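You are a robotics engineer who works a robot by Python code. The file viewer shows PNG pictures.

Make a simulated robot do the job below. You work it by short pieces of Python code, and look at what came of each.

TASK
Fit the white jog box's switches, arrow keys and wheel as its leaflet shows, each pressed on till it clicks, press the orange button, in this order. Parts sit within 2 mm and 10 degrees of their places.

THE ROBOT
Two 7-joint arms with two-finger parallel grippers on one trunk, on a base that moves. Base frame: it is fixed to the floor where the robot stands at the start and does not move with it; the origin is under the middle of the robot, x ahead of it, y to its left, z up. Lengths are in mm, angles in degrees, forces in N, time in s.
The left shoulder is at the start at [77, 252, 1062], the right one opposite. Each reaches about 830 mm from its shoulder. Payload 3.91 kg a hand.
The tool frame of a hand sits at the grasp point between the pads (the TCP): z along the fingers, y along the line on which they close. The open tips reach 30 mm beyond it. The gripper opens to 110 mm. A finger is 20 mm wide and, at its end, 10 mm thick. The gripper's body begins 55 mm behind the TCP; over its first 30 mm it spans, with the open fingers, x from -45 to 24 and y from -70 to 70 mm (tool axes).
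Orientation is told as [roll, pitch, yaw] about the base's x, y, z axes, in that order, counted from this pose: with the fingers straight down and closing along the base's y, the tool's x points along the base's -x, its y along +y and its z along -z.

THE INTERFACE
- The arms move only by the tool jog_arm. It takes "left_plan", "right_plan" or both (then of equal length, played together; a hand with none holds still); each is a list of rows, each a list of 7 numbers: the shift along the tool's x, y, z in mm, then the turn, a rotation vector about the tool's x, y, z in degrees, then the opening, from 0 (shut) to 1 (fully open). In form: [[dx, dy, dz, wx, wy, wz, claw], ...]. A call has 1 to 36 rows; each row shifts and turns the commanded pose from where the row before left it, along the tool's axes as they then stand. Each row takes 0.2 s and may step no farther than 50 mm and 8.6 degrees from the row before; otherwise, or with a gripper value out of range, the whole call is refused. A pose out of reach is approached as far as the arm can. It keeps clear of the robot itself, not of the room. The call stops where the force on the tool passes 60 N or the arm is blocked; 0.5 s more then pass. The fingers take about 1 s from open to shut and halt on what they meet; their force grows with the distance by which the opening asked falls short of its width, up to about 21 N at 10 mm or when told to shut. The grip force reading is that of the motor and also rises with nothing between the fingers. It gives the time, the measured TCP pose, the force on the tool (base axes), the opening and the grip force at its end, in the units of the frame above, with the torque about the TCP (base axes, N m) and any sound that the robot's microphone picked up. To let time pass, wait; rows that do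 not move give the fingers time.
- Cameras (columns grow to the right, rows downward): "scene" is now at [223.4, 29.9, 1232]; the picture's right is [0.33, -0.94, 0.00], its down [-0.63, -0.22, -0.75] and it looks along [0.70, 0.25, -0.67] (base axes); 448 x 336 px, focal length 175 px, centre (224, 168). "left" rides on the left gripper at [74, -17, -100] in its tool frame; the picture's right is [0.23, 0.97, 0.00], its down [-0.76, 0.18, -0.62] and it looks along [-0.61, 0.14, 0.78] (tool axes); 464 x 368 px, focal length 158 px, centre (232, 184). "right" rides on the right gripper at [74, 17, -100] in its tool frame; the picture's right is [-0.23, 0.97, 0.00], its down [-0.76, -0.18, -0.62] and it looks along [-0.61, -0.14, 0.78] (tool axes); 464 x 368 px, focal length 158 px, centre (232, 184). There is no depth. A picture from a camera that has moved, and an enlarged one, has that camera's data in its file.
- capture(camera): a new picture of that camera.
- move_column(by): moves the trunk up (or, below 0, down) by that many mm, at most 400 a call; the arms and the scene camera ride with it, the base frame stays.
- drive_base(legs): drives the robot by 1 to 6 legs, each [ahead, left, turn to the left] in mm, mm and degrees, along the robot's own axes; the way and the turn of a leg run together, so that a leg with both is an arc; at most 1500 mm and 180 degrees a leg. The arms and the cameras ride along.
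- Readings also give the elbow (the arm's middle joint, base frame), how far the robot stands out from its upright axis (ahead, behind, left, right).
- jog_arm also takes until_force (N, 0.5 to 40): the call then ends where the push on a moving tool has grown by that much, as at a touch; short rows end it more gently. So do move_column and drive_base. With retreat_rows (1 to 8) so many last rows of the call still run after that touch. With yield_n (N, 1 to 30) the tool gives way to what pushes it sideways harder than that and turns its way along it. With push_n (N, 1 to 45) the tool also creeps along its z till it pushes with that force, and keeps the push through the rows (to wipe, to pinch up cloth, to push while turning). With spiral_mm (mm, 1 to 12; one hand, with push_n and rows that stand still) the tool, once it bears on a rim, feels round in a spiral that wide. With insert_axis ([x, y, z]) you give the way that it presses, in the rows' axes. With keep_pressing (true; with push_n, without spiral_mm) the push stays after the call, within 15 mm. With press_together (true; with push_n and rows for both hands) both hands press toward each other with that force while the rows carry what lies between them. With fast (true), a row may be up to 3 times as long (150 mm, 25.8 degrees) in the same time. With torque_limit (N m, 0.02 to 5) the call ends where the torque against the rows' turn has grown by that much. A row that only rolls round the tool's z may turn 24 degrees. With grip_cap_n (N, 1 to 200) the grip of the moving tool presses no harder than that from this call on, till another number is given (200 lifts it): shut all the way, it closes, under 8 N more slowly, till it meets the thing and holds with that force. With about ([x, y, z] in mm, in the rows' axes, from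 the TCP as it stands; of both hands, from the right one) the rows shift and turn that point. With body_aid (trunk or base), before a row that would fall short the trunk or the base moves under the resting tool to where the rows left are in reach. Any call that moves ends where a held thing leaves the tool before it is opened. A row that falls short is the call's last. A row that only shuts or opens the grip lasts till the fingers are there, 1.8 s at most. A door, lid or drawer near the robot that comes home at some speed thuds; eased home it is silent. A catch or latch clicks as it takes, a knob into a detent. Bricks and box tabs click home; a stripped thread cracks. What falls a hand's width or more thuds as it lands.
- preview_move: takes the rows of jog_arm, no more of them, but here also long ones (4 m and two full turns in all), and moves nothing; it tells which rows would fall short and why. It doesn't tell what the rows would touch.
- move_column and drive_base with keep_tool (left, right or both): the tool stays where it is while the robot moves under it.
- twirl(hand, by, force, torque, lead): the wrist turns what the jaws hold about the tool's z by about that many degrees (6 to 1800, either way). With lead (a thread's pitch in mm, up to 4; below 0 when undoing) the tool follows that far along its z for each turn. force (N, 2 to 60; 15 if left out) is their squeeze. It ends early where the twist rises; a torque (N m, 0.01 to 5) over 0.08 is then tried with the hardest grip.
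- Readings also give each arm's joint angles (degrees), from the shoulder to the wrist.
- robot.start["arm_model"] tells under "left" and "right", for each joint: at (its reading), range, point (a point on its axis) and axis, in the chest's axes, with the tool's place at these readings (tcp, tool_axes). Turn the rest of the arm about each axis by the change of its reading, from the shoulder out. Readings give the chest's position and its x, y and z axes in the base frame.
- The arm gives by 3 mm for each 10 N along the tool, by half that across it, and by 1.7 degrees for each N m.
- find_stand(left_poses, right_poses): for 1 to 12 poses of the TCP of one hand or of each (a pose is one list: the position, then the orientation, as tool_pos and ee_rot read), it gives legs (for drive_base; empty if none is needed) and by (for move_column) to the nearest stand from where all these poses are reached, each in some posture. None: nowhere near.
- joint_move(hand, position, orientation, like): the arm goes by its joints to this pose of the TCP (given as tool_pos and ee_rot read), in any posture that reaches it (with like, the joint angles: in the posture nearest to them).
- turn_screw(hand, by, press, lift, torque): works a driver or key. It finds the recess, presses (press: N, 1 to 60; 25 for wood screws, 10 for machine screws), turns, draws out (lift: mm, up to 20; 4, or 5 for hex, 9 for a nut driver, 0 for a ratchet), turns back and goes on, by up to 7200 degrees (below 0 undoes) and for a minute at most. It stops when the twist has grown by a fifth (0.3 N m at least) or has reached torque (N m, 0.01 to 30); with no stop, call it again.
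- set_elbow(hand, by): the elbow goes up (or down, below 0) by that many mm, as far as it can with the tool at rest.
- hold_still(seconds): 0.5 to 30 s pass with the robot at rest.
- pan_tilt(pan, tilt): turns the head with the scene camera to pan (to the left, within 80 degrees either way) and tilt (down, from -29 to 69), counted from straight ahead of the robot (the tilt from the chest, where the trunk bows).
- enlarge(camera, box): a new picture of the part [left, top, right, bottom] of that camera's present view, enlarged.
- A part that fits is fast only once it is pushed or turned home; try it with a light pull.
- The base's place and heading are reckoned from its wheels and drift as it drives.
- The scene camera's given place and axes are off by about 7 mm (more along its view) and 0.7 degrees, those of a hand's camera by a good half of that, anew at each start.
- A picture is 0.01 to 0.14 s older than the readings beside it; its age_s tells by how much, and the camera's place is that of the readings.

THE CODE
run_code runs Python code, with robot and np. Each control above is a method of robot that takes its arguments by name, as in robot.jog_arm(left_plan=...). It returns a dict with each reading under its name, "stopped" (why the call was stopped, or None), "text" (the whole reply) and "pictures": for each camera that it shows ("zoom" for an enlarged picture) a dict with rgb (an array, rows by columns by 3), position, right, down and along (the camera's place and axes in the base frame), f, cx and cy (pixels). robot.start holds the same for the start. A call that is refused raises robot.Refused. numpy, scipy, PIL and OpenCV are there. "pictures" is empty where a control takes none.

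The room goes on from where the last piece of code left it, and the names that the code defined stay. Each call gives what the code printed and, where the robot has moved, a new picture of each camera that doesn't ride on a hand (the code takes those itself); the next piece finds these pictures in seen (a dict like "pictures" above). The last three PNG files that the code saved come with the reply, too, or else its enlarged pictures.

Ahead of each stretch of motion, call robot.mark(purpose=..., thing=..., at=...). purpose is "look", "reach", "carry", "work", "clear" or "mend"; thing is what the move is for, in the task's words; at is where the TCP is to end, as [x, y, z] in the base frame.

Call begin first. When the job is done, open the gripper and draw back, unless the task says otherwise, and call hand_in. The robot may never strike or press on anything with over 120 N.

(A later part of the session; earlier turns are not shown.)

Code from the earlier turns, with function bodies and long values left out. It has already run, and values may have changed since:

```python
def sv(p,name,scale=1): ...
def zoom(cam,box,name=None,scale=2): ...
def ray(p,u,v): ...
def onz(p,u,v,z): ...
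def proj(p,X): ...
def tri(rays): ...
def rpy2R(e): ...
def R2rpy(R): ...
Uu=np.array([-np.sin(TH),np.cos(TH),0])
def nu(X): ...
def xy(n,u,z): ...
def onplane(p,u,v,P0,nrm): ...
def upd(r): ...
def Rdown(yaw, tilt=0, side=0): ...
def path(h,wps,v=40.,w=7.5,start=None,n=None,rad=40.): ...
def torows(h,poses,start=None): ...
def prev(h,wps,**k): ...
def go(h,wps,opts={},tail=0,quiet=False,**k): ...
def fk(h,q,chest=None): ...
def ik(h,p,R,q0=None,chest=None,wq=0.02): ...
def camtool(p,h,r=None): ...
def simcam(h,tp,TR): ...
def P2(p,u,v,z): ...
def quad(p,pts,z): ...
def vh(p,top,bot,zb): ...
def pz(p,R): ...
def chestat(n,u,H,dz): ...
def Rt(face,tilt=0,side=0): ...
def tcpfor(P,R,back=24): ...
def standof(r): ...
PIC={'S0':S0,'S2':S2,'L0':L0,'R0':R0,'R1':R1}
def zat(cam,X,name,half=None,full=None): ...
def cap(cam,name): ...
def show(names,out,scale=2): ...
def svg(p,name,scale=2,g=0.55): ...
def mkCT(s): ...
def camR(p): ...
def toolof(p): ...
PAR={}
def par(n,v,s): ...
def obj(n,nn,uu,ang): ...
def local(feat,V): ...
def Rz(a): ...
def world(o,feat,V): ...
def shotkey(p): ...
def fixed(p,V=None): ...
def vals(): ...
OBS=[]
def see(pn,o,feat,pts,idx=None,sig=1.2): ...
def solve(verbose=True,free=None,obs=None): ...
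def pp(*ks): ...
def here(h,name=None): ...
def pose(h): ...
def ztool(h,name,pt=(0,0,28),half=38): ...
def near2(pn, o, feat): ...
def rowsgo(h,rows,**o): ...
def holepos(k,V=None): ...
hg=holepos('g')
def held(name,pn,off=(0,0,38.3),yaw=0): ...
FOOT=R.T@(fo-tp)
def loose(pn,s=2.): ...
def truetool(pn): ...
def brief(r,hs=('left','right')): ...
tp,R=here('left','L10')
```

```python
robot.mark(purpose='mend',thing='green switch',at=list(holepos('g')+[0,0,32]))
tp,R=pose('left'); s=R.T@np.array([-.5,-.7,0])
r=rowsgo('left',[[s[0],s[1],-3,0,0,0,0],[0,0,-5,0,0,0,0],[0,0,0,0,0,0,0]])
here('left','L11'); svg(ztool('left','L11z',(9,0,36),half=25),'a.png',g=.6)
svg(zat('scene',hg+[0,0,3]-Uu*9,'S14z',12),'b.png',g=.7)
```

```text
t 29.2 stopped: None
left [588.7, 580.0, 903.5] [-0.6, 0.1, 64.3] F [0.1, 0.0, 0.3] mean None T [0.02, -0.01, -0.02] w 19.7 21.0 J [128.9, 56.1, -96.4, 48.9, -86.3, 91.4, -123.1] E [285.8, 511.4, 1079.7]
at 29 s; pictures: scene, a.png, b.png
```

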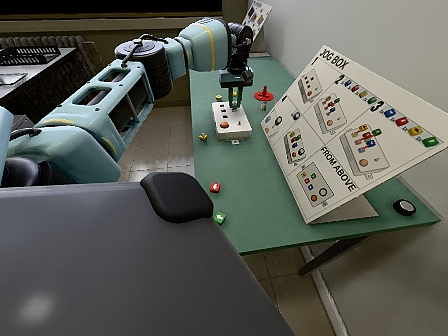

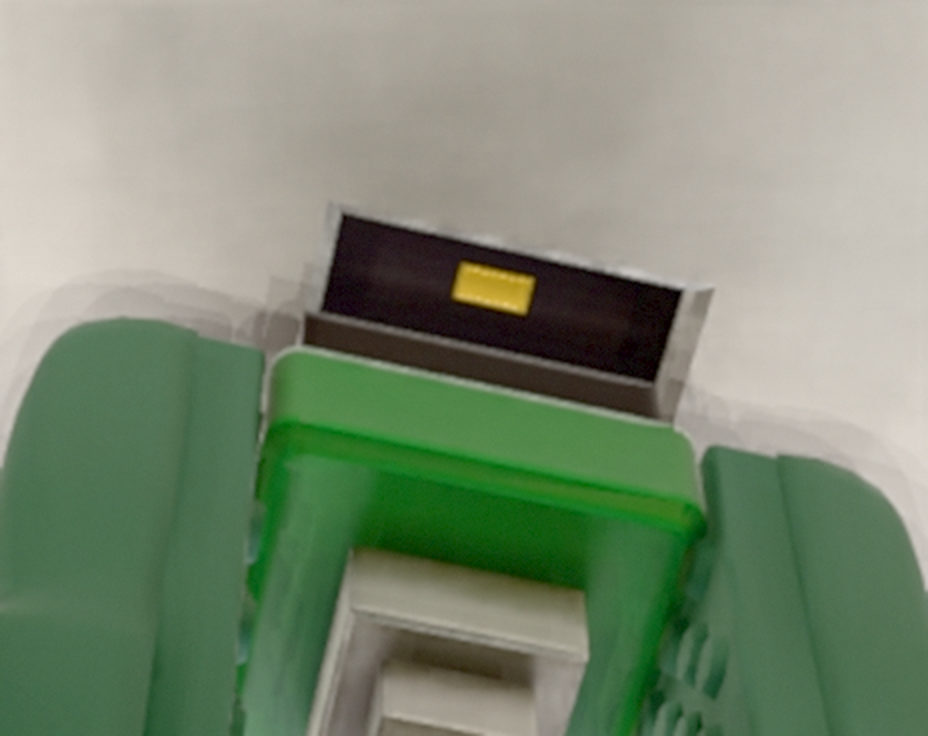

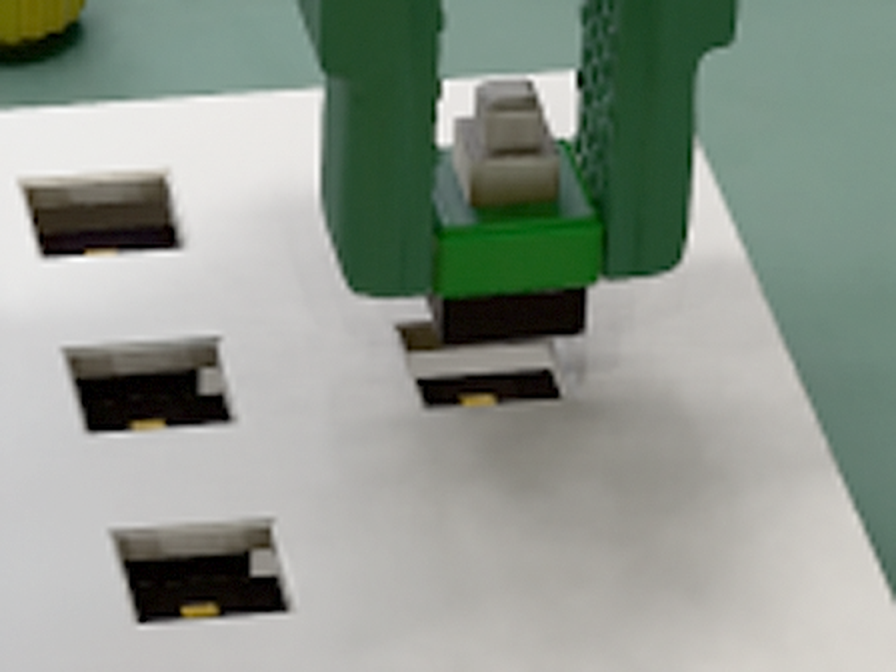

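```python
loose('L11')
see('L11z','box','holeg',[(329,200),(716,289)],idx=near2('L11z','box','holeg'),sig=2)
solve(1,free=[shotkey(PIC['L11'])])
tp,R=truetool('L11'); print(tp,R2rpy(R),'hole-foot',R.T@(holepos('g')-(tp+R@FOOT)))
s=R.T@np.array([-1.4,-.4,0]); print(s)
r=rowsgo('left',[[s[0],s[1],3,0,0,0,0],[0,0,2.5,0,0,0,0]])
r=rowsgo('left',[[0,0,0,0,0,0,0]]*3,push_n=10,spiral_mm=2)
here('left','L12'); svg(ztool('left','L12g',(0,14,38),half=55),'a.png',g=.9)
svg(zat('scene',hg+[0,0,3]-Uu*9,'S15z',12),'b.png',g=.7)
```

```text
res px: [('L0rk', 'arrow', 0.5), ('L1rk', 'arrow', 0.7), ('S5k', 'arrow', 0.7), ('S5k', 'arrow', 0.5), ('L0g', 'collar', 1.3), ('L1g', 'collar', 1.3), ('S4g', 'collar', 1.1), ('Zg', 'collar', 1.0), ('L0box', 'holeb', 0.8), ('L0box', 'holer', 0.9), ('L0box', 'holey', 1.2), ('L0box', 'holeg', 0.8), ('Zb', 'holey', 0.9), ('Zb', 'holer', 0.9), ('Zb', 'holeb', 0.8), ('Zb', 'holeg', 1.3), ('L1f', 'pad', 1.9), ('S5f', 'pad', 0.7), ('L2g', 'collar', 1.5), ('L2g', 'collarb', 0.9), ('L2g', 'foot', 0.6), ('S6g', 'foot', 1.2), ('S6g', 'collarb', 1.2), ('L2g', 'pad', 1.1), ('S6g', 'pad', 1.8), ('L4h', 'holeb', 1.9), ('L4h', 'holer', 1.5), ('L4h', 'holeg', 0.5), ('L4g', 'holeg', 0.7), ('L4g', 'collarb', 1.2), ('L4g', 'foot', 0.5), ('L4g', 'collar', 1.1), ('L4g', 'pad', 0.6), ('S7h', 'holey', 1.5), ('S7h', 'holer', 1.6), ('S7h', 'holeb', 1.0), ('S7h', 'holeg', 0.5), ('S7h', 'foot', 1.0), ('S7h', 'collarb', 0.8), ('L5g', 'holer', 0.7), ('L5g', 'holeg', 1.2), ('L5g', 'holeb', 1.1), ('L6g', 'holer', 0.9), ('L6g', 'holeb', 2.1), ('L7g', 'holer', 2.2), ('L7g', 'holeb', 1.1), ('L11z', 'holeg', 1.7)]
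[586.74 581.29 902.07] [-0.55  0.01 64.27] hole-foot [2.32 1.52 4.65]
[ 0.97  1.09 -0.01]
t 30.1 stopped: None
left [586.8, 578.3, 898.5] [-0.6, 0.1, 64.2] F [-0.3, -0.9, -0.4] mean None T [-0.02, 0.0, 0.0] w 19.7 21.3 J [128.4, 56.7, -96.3, 50.1, -86.3, 90.8, -122.5] E [282.6, 514.6, 1077.9]
t 32.4 stopped: stopped in row 3 (left hand): it sank and bears again, or is held from two sides; the commanded pose is now the measured one
left [586.7, 580.2, 890.3] [0.0, -0.1, 64.4] F [-0.2, -0.2, 1.5] mean [-0.34, 1.07, 4.72] T [-0.01, 0.05, 0.01] w 19.7 21.2 J [127.4, 56.5, -96.3, 49.8, -86.6, 90.2, -122.5] E [285.7, 510.8, 1076.0]
  >> the left tool went since the first touch: [0.3, 0.4, -6.0]
at 32 s; pictures: scene, a.png, b.png
```

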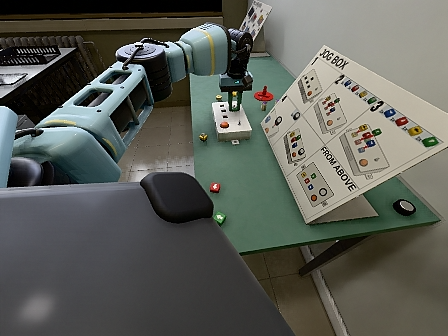

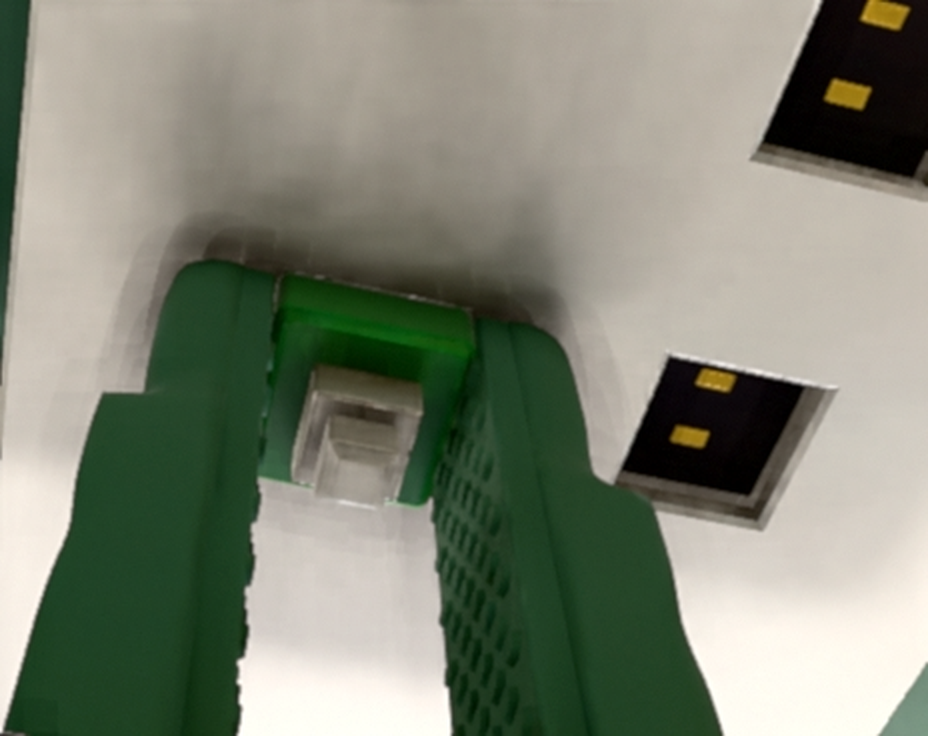

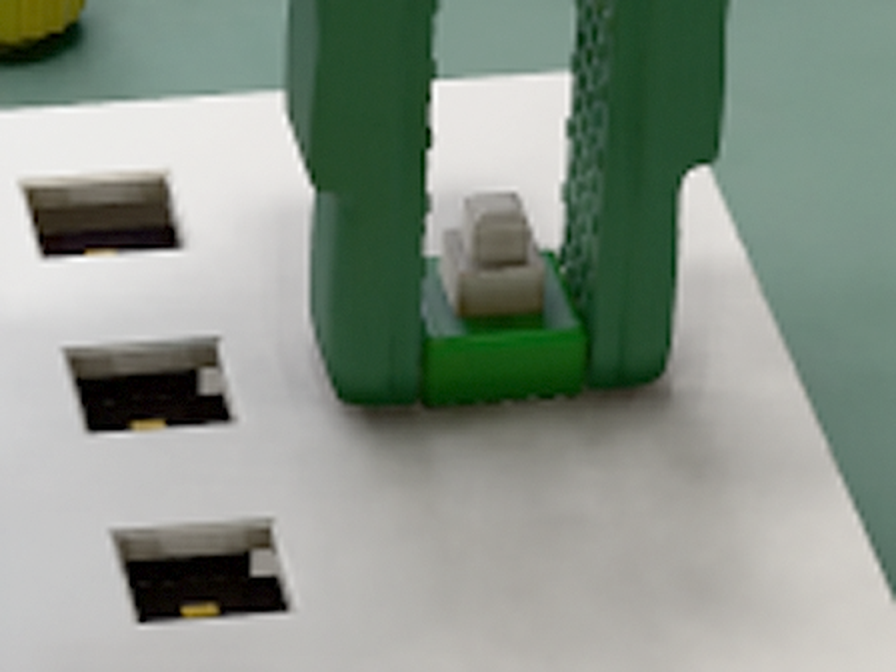

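```python
robot.mark(purpose='work',thing='green switch',at=list(holepos('g')+[0,0,40]))
r=rowsgo('left',[[0,0,0,0,0,0,.245],[0,0,-6,0,0,0,.245],[0,0,-7,0,0,0,.245],[0,0,0,0,0,0,.127]])
here('left','L13'); svg(ztool('left','L13g',(0,0,30),half=38),'a.png',g=.7)
svg(zat('scene',hg+[0,0,8]-Uu*9,'S16z',12),'b.png',g=.7)
```

```text
t 34.0 stopped: None
left [585.8, 579.9, 901.8] [-0.1, -0.1, 64.4] F [-0.3, 0.2, -0.7] mean None T [0.0, -0.01, 0.02] w 13.9 0.1 J [128.7, 56.7, -96.0, 50.2, -86.9, 91.6, -122.4] E [281.0, 512.4, 1080.7]
at 34 s; pictures: scene, a.png, b.png
```

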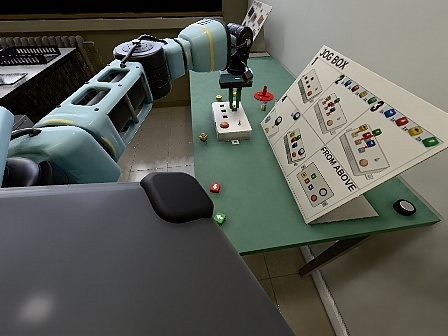

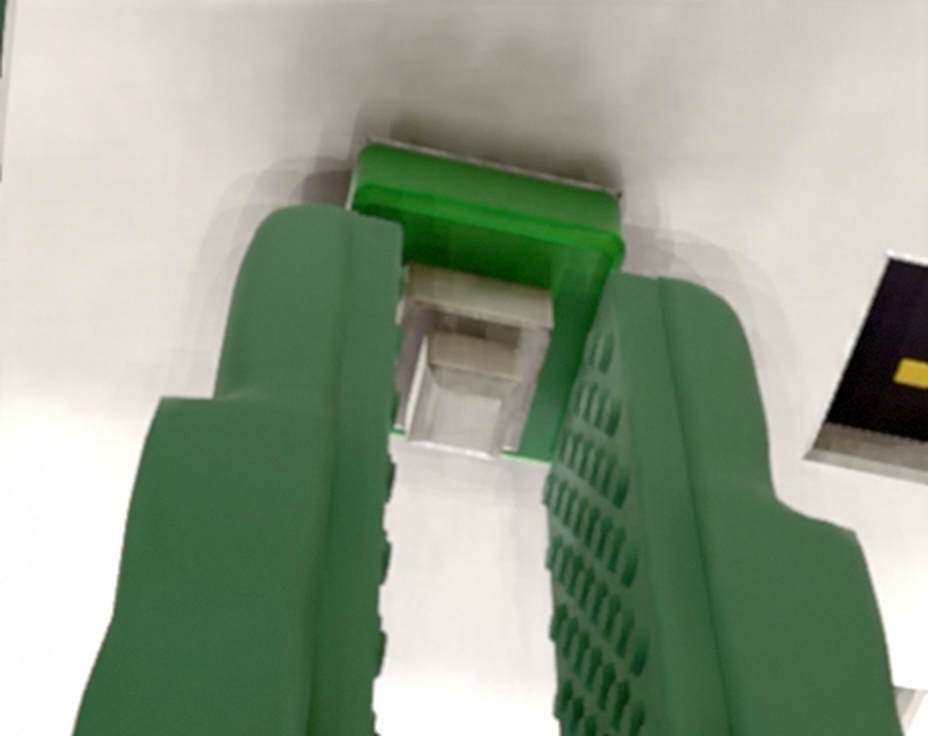

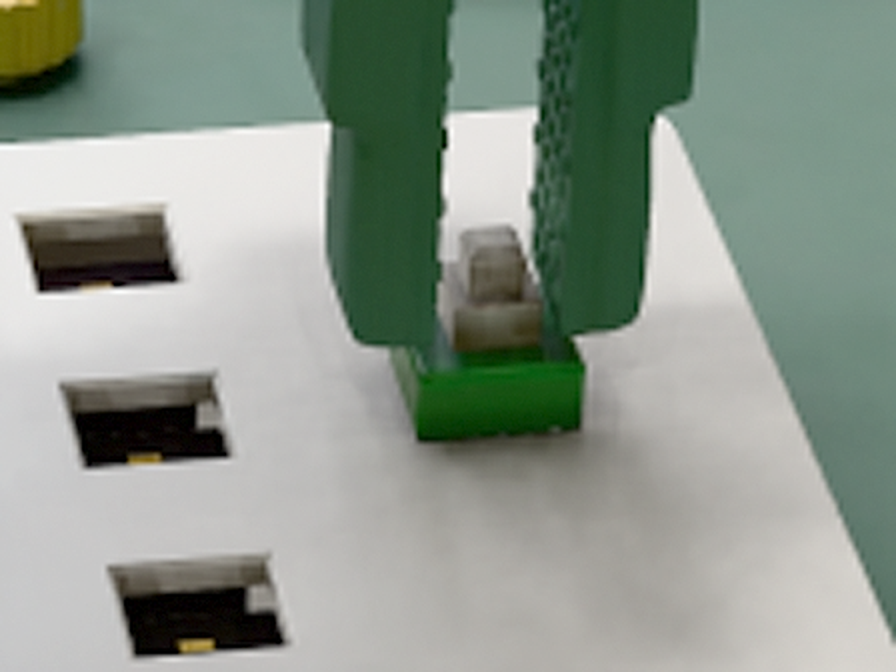

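```python
r=rowsgo('left',[[0,-.9,2,0,0,0,.127]]+[[0,0,3,0,0,0,.127]]*6+[[0,0,0,0,0,0,.127]]*2,until_force=32)
here('left','L14'); svg(ztool('left','L14g',(0,0,30),half=38),'a.png',g=.7)
svg(zat('scene',hg+[0,0,8]-Uu*9,'S17z',12),'b.png',g=.7)
```

```text
t 36.0 stopped: None
left [586.5, 577.9, 897.7] [-0.5, -0.6, 64.3] F [-1.7, 1.8, 28.9] mean [-1.27, 2.23, 29.4] T [0.11, 0.13, -0.04] w 13.9 0.0 J [127.8, 56.4, -95.6, 49.7, -87.1, 90.6, -122.6] E [282.9, 510.3, 1075.8]
  >> heard: snap
at 36 s; pictures: scene, a.png, b.png
```

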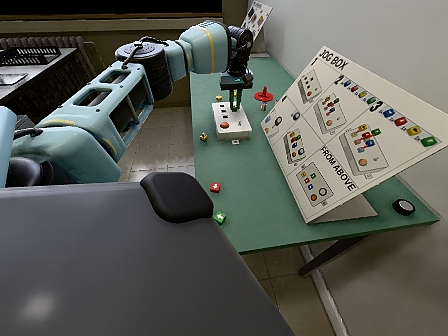

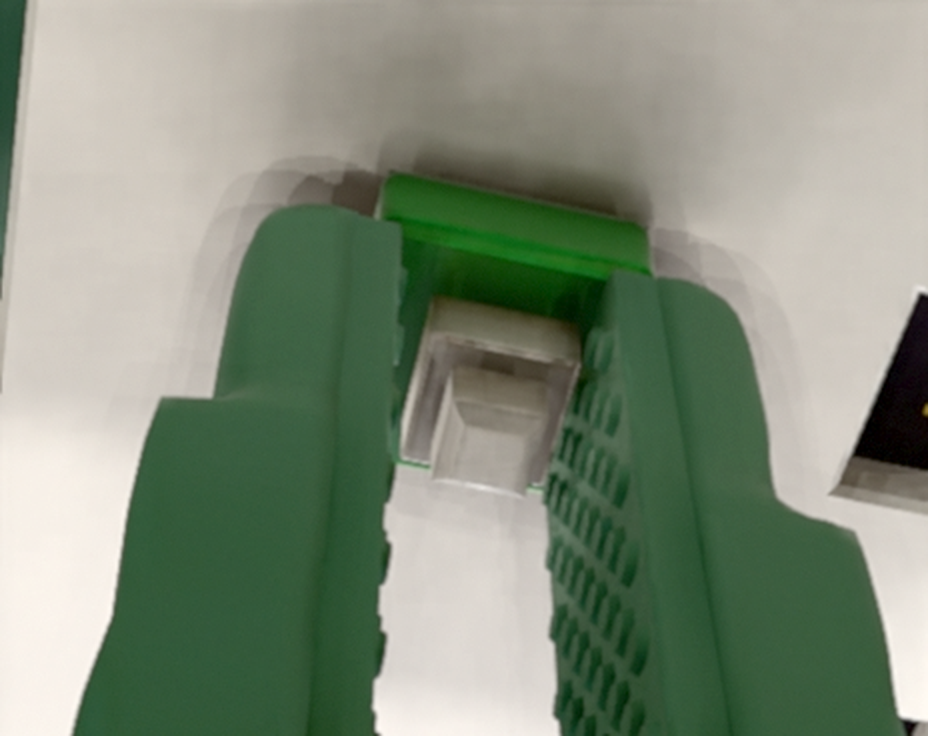

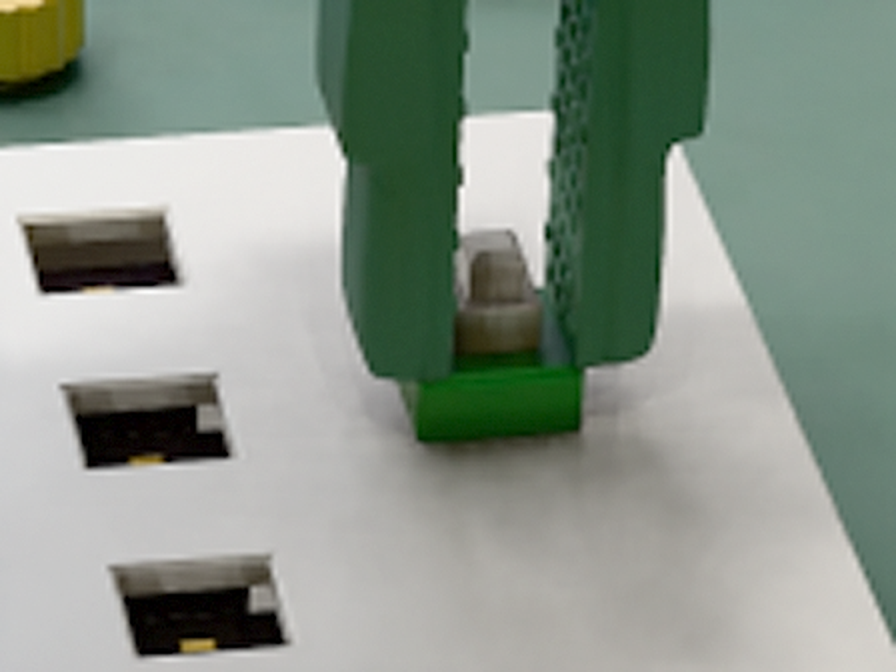

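```python
r=rowsgo('left',[[0,0,-8,0,0,0,.127],[0,0,-8.5,0,0,0,.127],[0,0,0,0,0,0,0],[0,0,-2.5,0,0,0,0],[0,0,-2.5,0,0,0,0],[0,0,0,0,0,0,0],[0,0,0,0,0,0,0]])
here('left','L15'); svg(ztool('left','L15g',(0,0,30),half=38),'a.png',g=.7)
svg(zat('scene',hg+[0,0,8]-Uu*9,'S18z',12),'b.png',g=.7)
```

```text
t 37.6 stopped: None
left [587.5, 579.8, 902.7] [0.0, 0.1, 64.3] F [-1.8, -1.5, -1.1] mean [-2.24, -1.58, -1.05] T [-0.09, 0.07, 0.06] w 10.0 21.0 J [128.5, 56.1, -95.5, 49.1, -87.1, 92.1, -122.9] E [288.0, 513.5, 1081.3]
  >> heard: pop
at 38 s; pictures: scene, a.png, b.png
```

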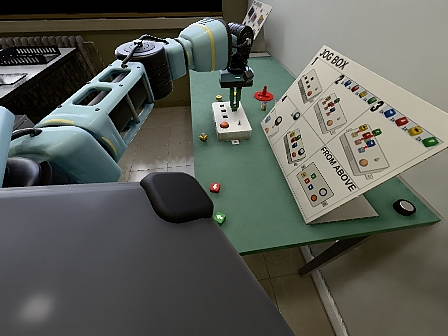

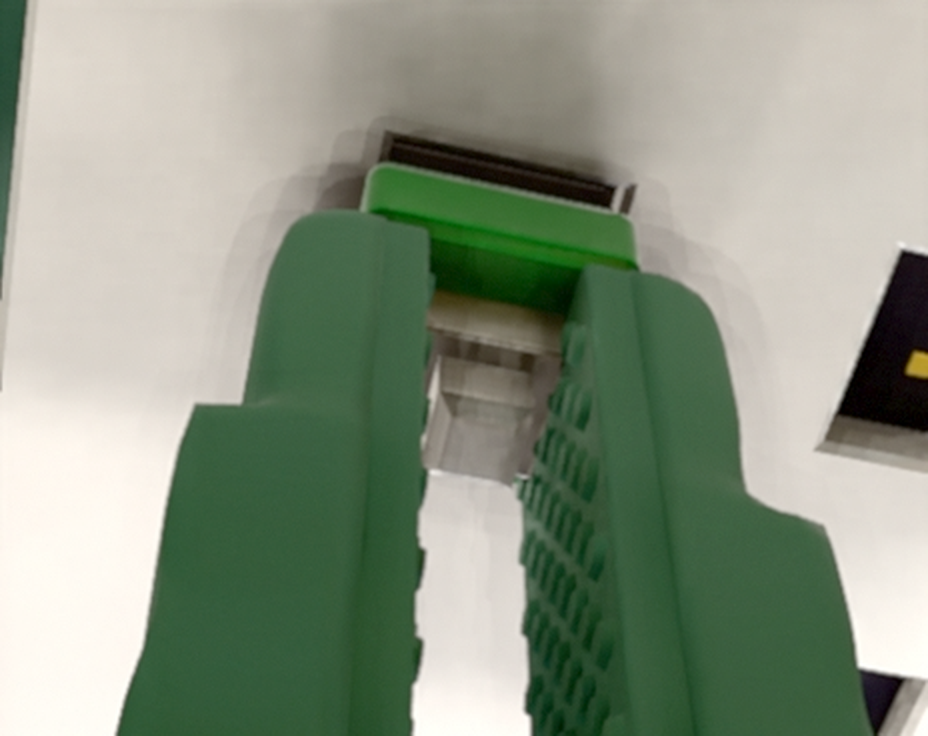

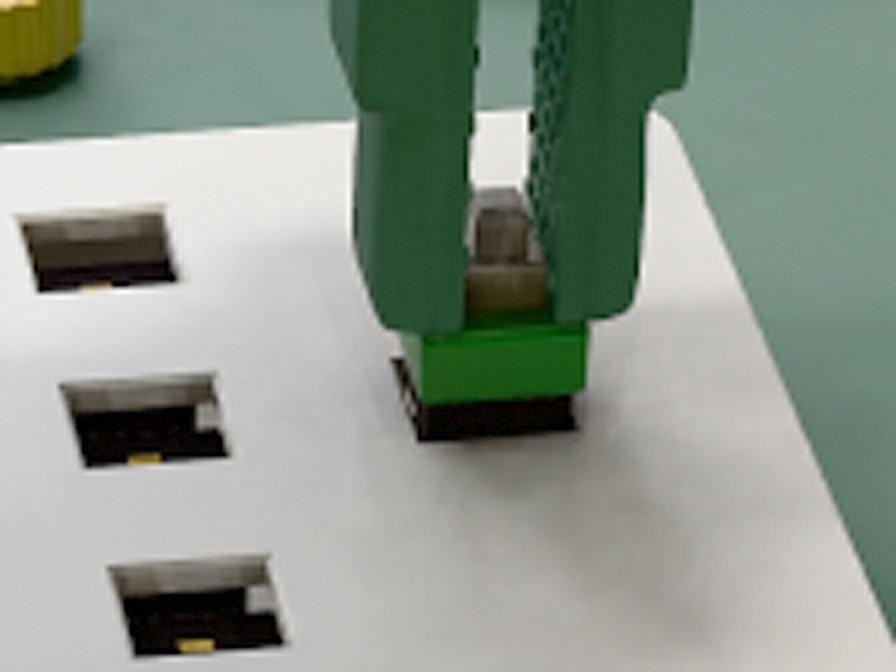

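```python
robot.mark(purpose='mend',thing='green switch',at=list(holepos('g')+[0,0,40]))
tp,R=pose('left'); s=R.T@np.array([-1.2,-.5,0])
r=rowsgo('left',[[s[0],s[1],-4,0,0,0,0],[0,0,-5,0,0,0,0],[0,0,0,0,0,0,0]])
here('left','L16'); svg(ztool('left','L16g',(5,14,42),half=48),'a.png',g=.7)
svg(zat('scene',hg+[0,0,8]-Uu*9,'S19z',12),'b.png',g=.7)
```

```text
t 38.3 stopped: None
left [588.3, 579.3, 914.5] [-0.1, -0.3, 64.3] F [0.1, 0.1, 0.7] mean None T [0.02, -0.01, 0.0] w 10.0 20.5 J [129.6, 56.1, -95.3, 49.2, -87.6, 93.1, -122.7] E [284.2, 511.3, 1085.5]
at 38 s; pictures: scene, a.png, b.png
```

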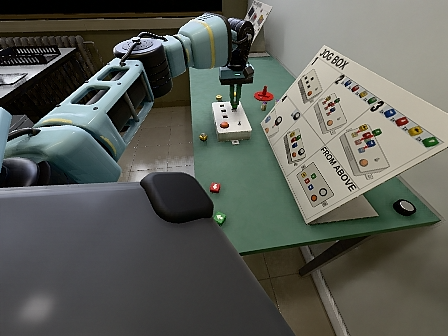

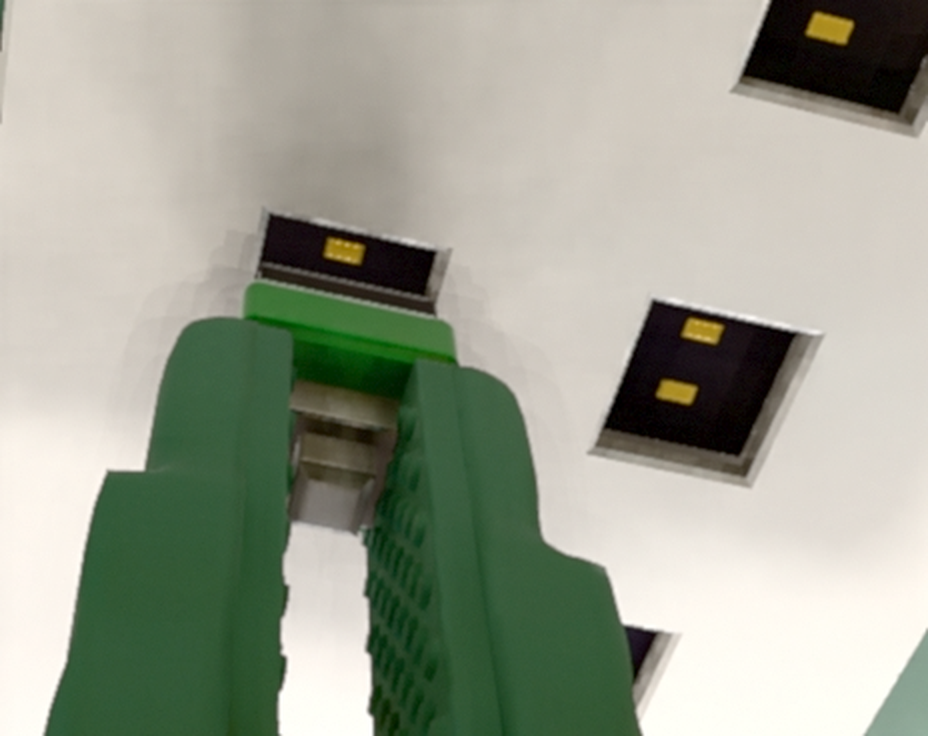

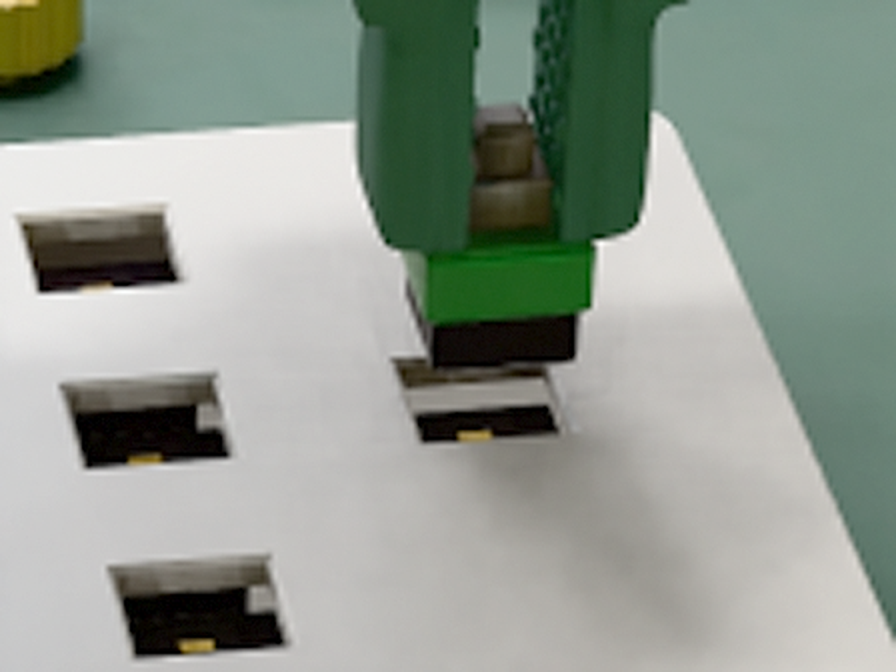

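```python
def relsolve(pn,name,obsbox,obspart,off,target,extra=[]):
    """shot pose from the box, then the held part's pose"""
    loose(pn); n0=len(OBS)
    for a in obsbox: see(*a[:4],**(a[4] if len(a)>4 else {}))
    ob=[o for o in OBS if shotkey(PIC[o[0]])==shotkey(PIC[pn]) and o[1]!=name]
    solve(True,free=[shotkey(PIC[pn])],obs=ob)
    tp,R=truetool(pn); X=tp+R@np.array(off,float); par(name,[X[0],X[1],R2rpy(R)[2],X[2],0,0],[2,2,1,.6,.7,.7])
    for a in obspart: see(a[0],name,a[1],a[2],idx=near2(a[0],name,a[1]) if len(a[2])==2 else None)
    solve(True,free=[name],obs=[o for o in OBS if o[1]==name]); v=PAR[name][0]; fo=np.array([v[0],v[1],v[3]])
    print('tool',tp,R2rpy(R),'part in tool',R.T@(fo-tp),'yaw',v[2]-R2rpy(R)[2],'tilt',v[4:],'\n target-part (tool axes)',R.T@(target-fo),'base',target-fo)
    return R.T@(target-fo),R.T@(fo-tp)
d,FOOT=relsolve('L16','gswH2',[('L16g','box','holer',[(651,295),(826,332),(751,488),(585,453)]),('L16g','box','holeb',[(728,92),(918,138)]),('L16g','box','holeg',[(263,206),(454,248)],dict(idx=near2('L16g','box','holeg')))],
   [('L16g','foot',[(261,262),(435,298)]),('L16g','collarb',[(296,379),(399,400)])],(0,0,46.5),holepos('g'))
```

```text
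res px: [('L16g', 'holer', 1.4), ('L16g', 'holeb', 1.0), ('L16g', 'holeg', 1.3)]
res px: [('L16g', 'foot', 1.0), ('L16g', 'collarb', 4.1)]
tool [585.62 580.47 913.38] [-0.13 -0.21 64.25] part in tool [-0.51  0.13 46.66] yaw 0.3311381675856637 tilt [-0.8   0.27] 
 target-part (tool axes) [1.42 0.44 8.11] base [-0.98 -1.07 -8.11]
at 38 s; pictures: none, as the robot has not moved
```

```python
r=rowsgo('left',[[1.6,.2,4,0,0,0,0],[0,0,3,0,0,0,0]])
r=rowsgo('left',[[0,0,0,0,0,0,0]]*3,push_n=28,spiral_mm=2)
here('left','L17'); svg(ztool('left','L17g',(5,14,42),half=48),'a.png',g=.7)
svg(zat('scene',hg+[0,0,8]-Uu*9,'S20z',12),'b.png',g=.7)
```

```text
t 39.1 stopped: None
left [585.4, 576.2, 906.4] [-0.1, -0.3, 64.3] F [0.3, -0.2, 0.5] mean None T [-0.03, 0.01, 0.02] w 10.0 21.0 J [128.8, 56.8, -95.3, 50.8, -87.5, 92.2, -121.8] E [285.1, 511.8, 1079.8]
t 43.4 stopped: stopped in row 3 (left hand): it sank and bears again, or is held from two sides; the commanded pose is now the measured one
left [586.2, 578.2, 899.2] [-0.1, -0.3, 63.8] F [-2.5, -2.1, 3.8] mean [0.05, 1.67, 11.07] T [-0.11, 0.15, 0.02] w 10.0 20.3 J [127.7, 56.6, -94.8, 50.0, -87.7, 91.4, -122.9] E [283.1, 514.1, 1078.6]
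  >> the left tool went since the first touch: [0.5, 1.6, -7.1] | heard: snap
at 43 s; pictures: scene, a.png, b.png
```

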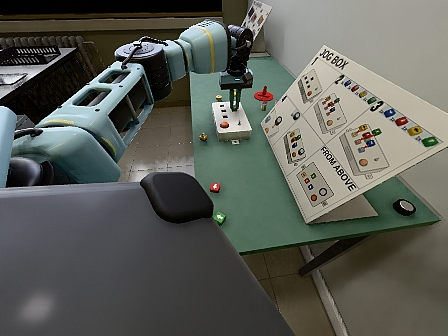

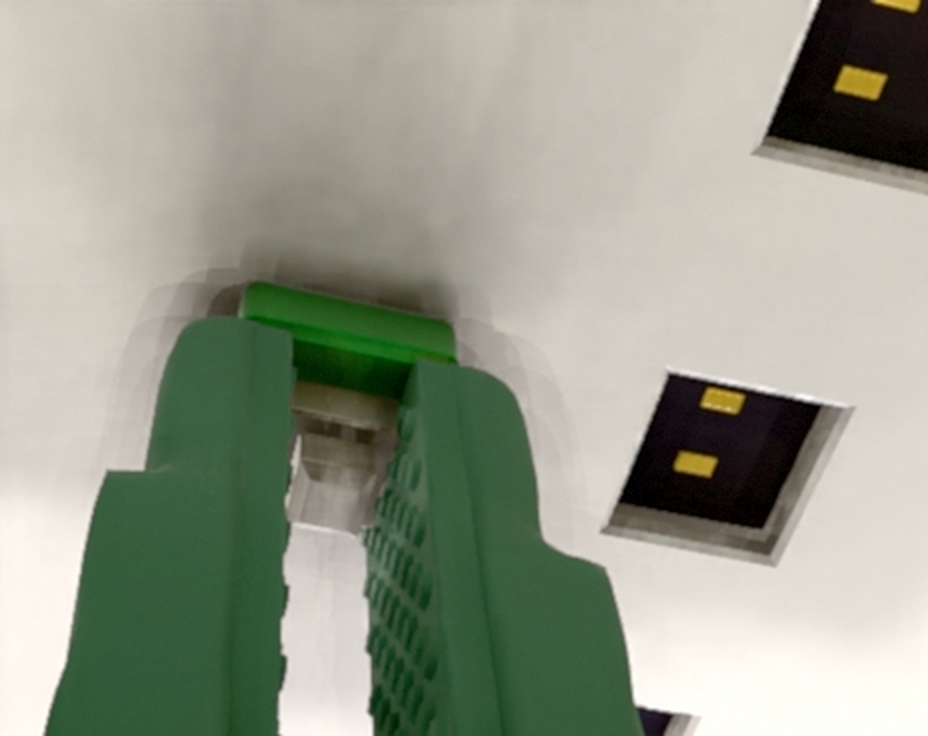

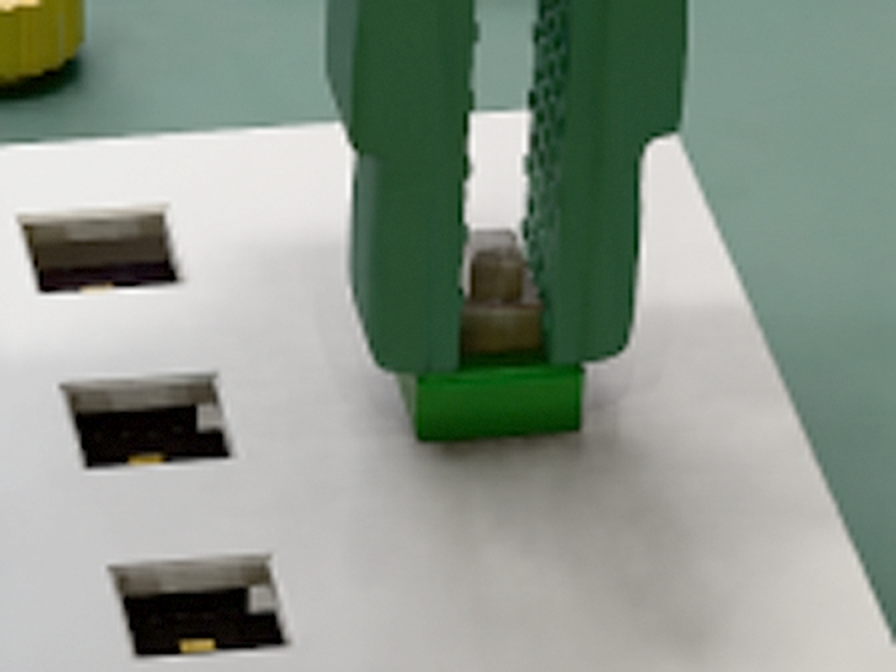

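```python
robot.mark(purpose='work',thing='green switch',at=list(holepos('g')+[0,0,40]))
Z=[0,0,0,0,0,0,0]
r=rowsgo('left',[[0,0,-1.5,0,0,0,0],[0,0,-1.5,0,0,0,0],Z,Z,Z])
fz=r['left_mean force'][2]
if fz>-2.5 and 'pop' not in r['text']:
    r=rowsgo('left',[[0,0,-min(2,(fz+3.2)/1.8),0,0,0,0],Z,Z,Z])
svg(zat('scene',hg+[0,0,8]-Uu*9,'S21z',12),'b.png',g=.7)
```

```text
t 44.4 stopped: None
left [586.3, 578.8, 899.6] [-0.1, -0.3, 63.9] F [-1.8, -3.2, 0.1] mean [-1.03, -2.18, 0.1] T [-0.08, 0.09, 0.03] w 10.0 21.2 J [127.8, 56.6, -94.8, 50.1, -87.7, 91.6, -122.8] E [283.3, 513.3, 1080.7]
  >> heard: pop
at 44 s; pictures: scene, b.png
```

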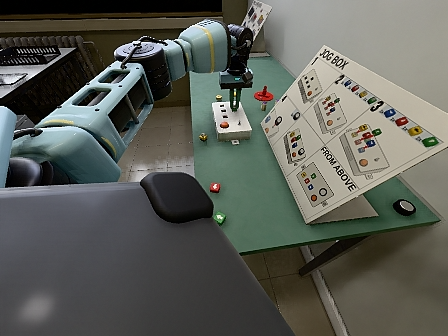

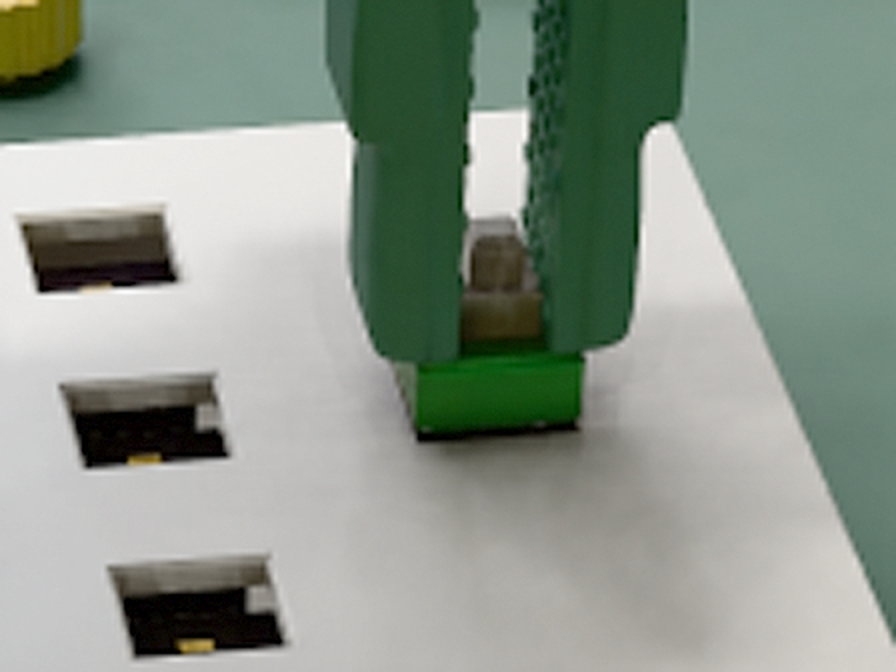

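```python
robot.mark(purpose='mend',thing='green switch',at=list(holepos('g')+[0,0,40]))
tp,R=pose('left'); s=R.T@np.array([-.4,-.8,0])
r=rowsgo('left',[[s[0],s[1],-5,0,0,0,0],[0,0,-7,0,0,0,0],[0,0,-3,0,0,0,0],Z])
here('left','L18'); svg(ztool('left','L18g',(5,14,42),half=48),'a.png',g=.7)
svg(zat('scene',hg+[0,0,8]-Uu*9,'S22z',12),'b.png',g=.4)
```

```text
t 45.4 stopped: None
left [586.9, 578.0, 914.6] [-0.2, -0.5, 63.8] F [0.1, -0.6, -0.2] mean None T [-0.01, 0.0, -0.01] w 10.0 20.8 J [129.3, 56.5, -94.5, 50.3, -88.3, 93.1, -122.6] E [282.6, 514.2, 1085.8]
at 45 s; pictures: scene, a.png, b.png
```

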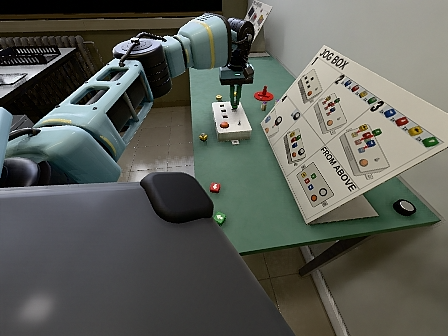

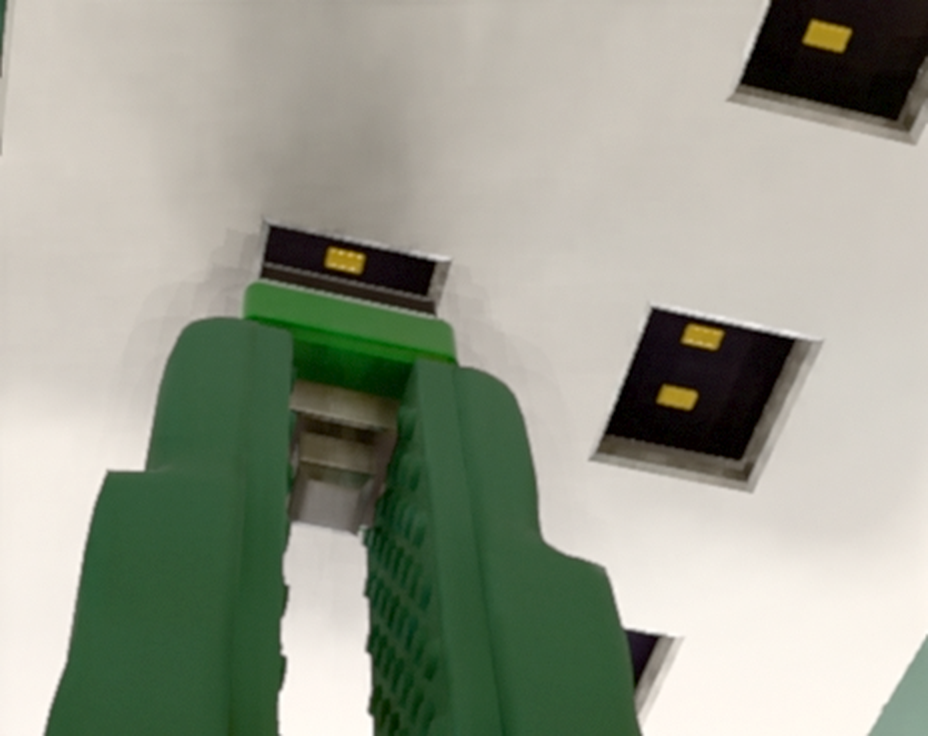

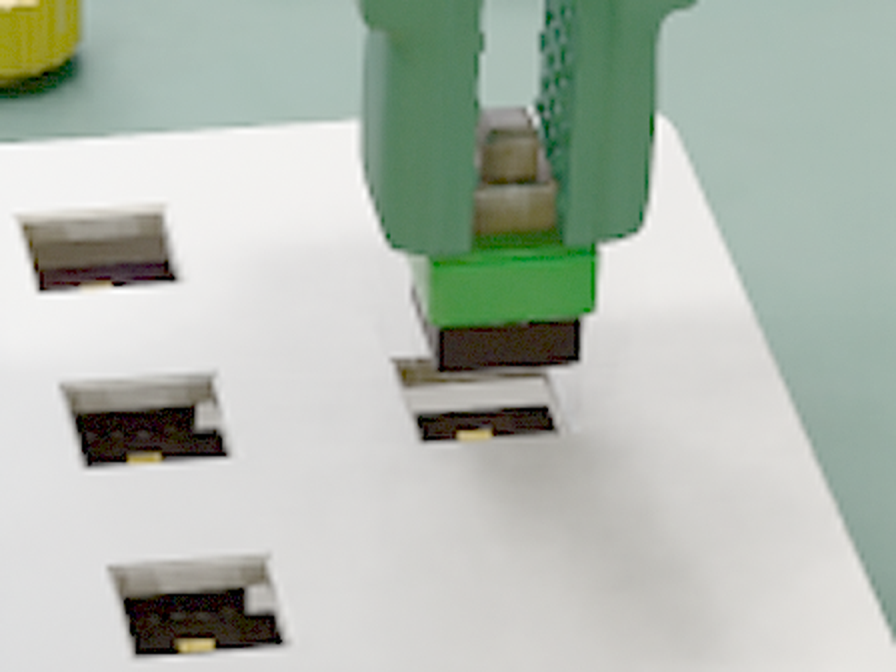

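```python
r=rowsgo('left',[[-.7,.4,4,0,0,0,0],[0,0,3,0,0,0,0]])
r=rowsgo('left',[Z]*3,push_n=38,spiral_mm=2)
here('left','L19'); svg(ztool('left','L19g',(5,14,42),half=48),'a.png',g=.7)
svg(zat('scene',hg+[0,0,8]-Uu*9,'S23z',12),'b.png',g=.7)
```

```text
t 46.1 stopped: None
left [586.7, 579.3, 908.5] [-0.2, -0.5, 63.8] F [-0.2, 0.5, -0.3] mean None T [-0.01, -0.01, 0.03] w 10.0 20.6 J [128.6, 56.6, -94.4, 50.2, -88.2, 92.5, -122.7] E [283.1, 513.2, 1082.2]
t 49.3 stopped: stopped in row 3 (left hand): it sank and bears again, or is held from two sides; the commanded pose is now the measured one
left [586.6, 578.1, 898.6] [-0.2, -0.1, 63.8] F [-2.6, -3.1, 3.2] mean [-0.42, 0.61, 9.98] T [-0.07, 0.08, 0.02] w 10.0 21.5 J [127.2, 56.5, -93.9, 49.6, -88.0, 91.8, -123.0] E [283.2, 511.3, 1076.9]
  >> the left tool went since the first touch: [-0.3, 0.2, -0.7] | heard: snap
at 49 s; pictures: scene, a.png, b.png
```

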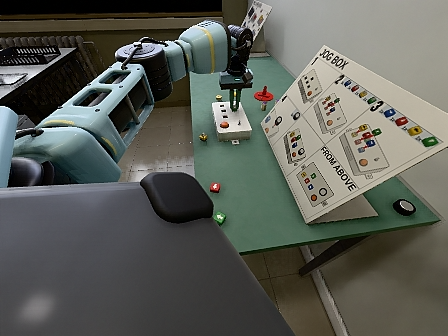

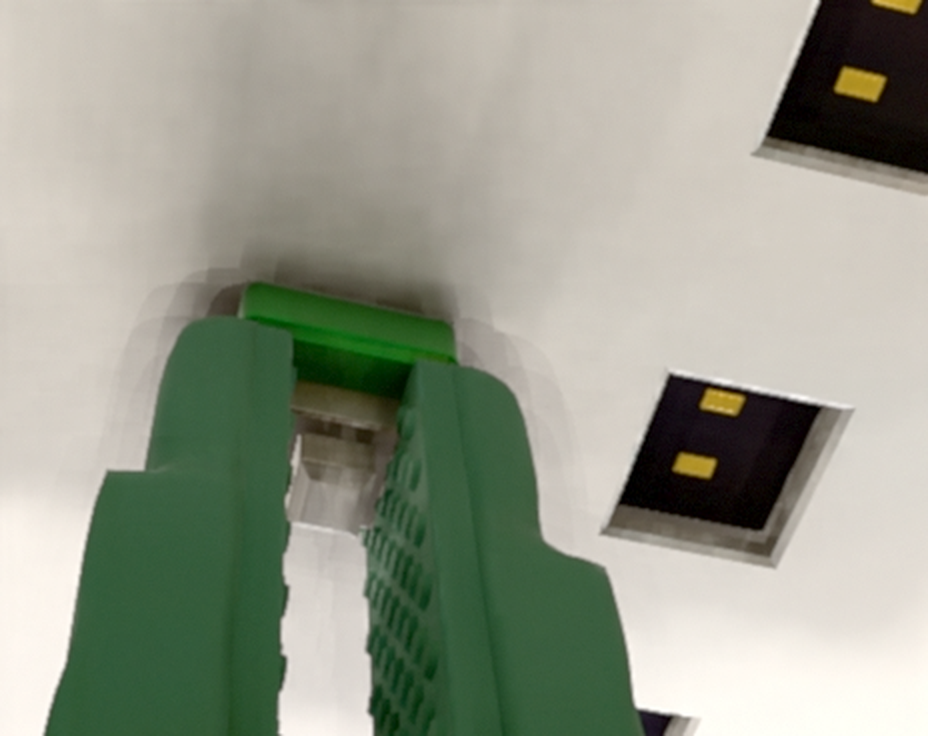

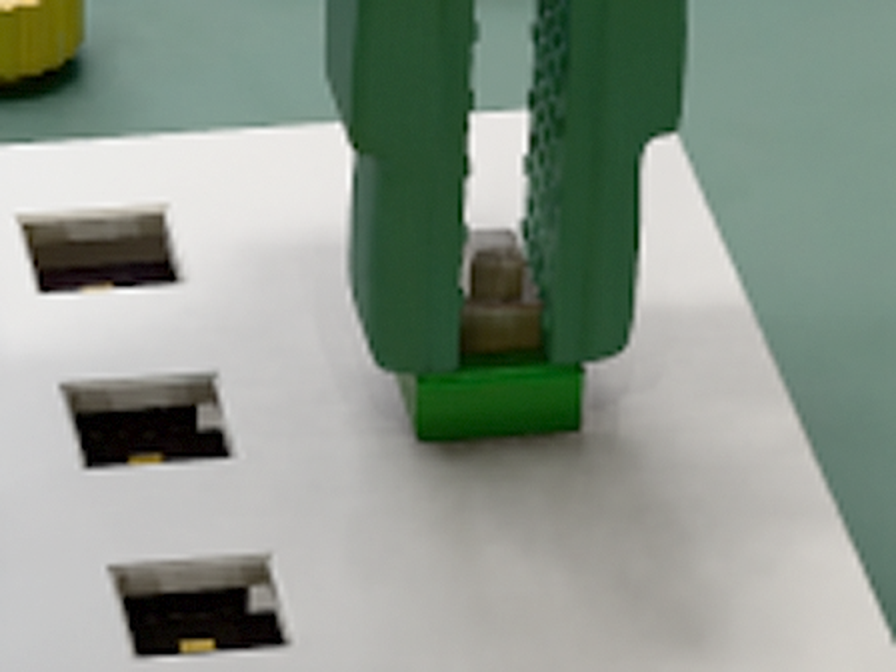

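```python
robot.mark(purpose='work',thing='green switch',at=list(holepos('g')+[0,0,40]))
for dz in (1.5,1,1,1):
    r=upd(robot.jog_arm(left_plan=[[0,0,-dz,0,0,0,0],Z,Z,Z]))
    print(dz,r['left_mean force'],r['left_contact_force'],r['left_torque'],r['left_tool_pos'],r.get('heard'))
    if r.get('heard') or r['left_mean force'][2]<-2.5: break
svg(zat('scene',hg+[0,0,8]-Uu*9,'S24z',12),'b.png',g=.7)
```

```text
1.5 [-2.76, -1.6, 2.28] [-3.2, -1.1, 2.0] [-0.05, 0.12, -0.01] [586.7, 578.1, 898.6] None
1 [-2.2, -2.84, 0.17] [-2.1, -2.1, 0.6] [-0.11, 0.1, 0.01] [586.5, 578.3, 899.4] pop
at 51 s; pictures: scene, b.png
```

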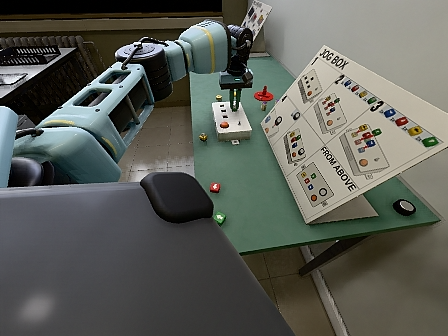

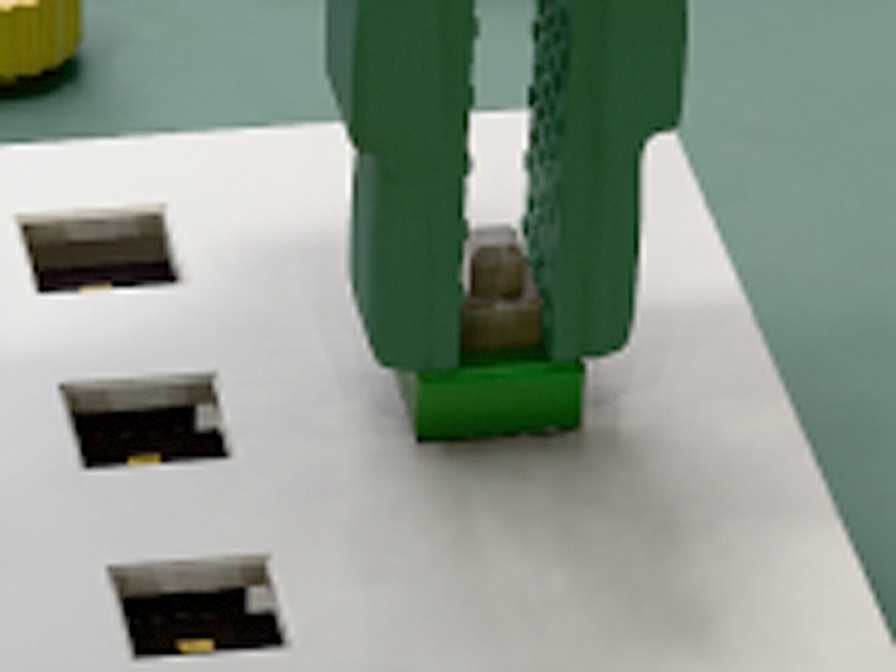

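```python
robot.mark(purpose='mend',thing='green switch',at=list(holepos('g')+[0,0,40]))
r=rowsgo('left',[[0,0,0,0,0,0,.127]]+[[0,0,3,0,0,0,.127]]*6+[[0,0,0,0,0,0,.127]]*2)
svg(zat('scene',hg+[0,0,8]-Uu*9,'S25z',12),'a.png',g=.7)
if r.get('heard'):
    r=rowsgo('left',[[0,0,-7,0,0,0,.127]]*3+[[0,0,0,0,0,0,.127]]*2)
    svg(zat('scene',hg+[0,0,8]-Uu*9,'S26z',12),'b.png',g=.7)
    here('left','L20'); svg(ztool('left','L20g',(0,0,30),half=38),'c.png',g=.7)
```

```text
t 53.0 stopped: None
left [587.9, 580.8, 898.5] [-0.6, -0.4, 63.9] F [-2.6, 2.3, 30.2] mean [-2.85, 2.25, 31.55] T [0.09, 0.15, -0.03] w 14.3 0.4 J [126.7, 56.2, -93.5, 48.7, -88.1, 91.2, -123.6] E [286.9, 512.1, 1074.6]
  >> heard: snap
t 54.1 stopped: None
left [588.6, 580.0, 901.8] [-0.3, 0.0, 63.9] F [0.8, -0.6, 0.1] mean [0.11, 0.11, -0.12] T [0.01, 0.0, -0.02] w 14.2 0.1 J [127.3, 55.9, -93.4, 48.5, -88.3, 92.4, -123.5] E [289.6, 512.9, 1078.2]
at 54 s; pictures: scene, a.png, b.png, c.png
```

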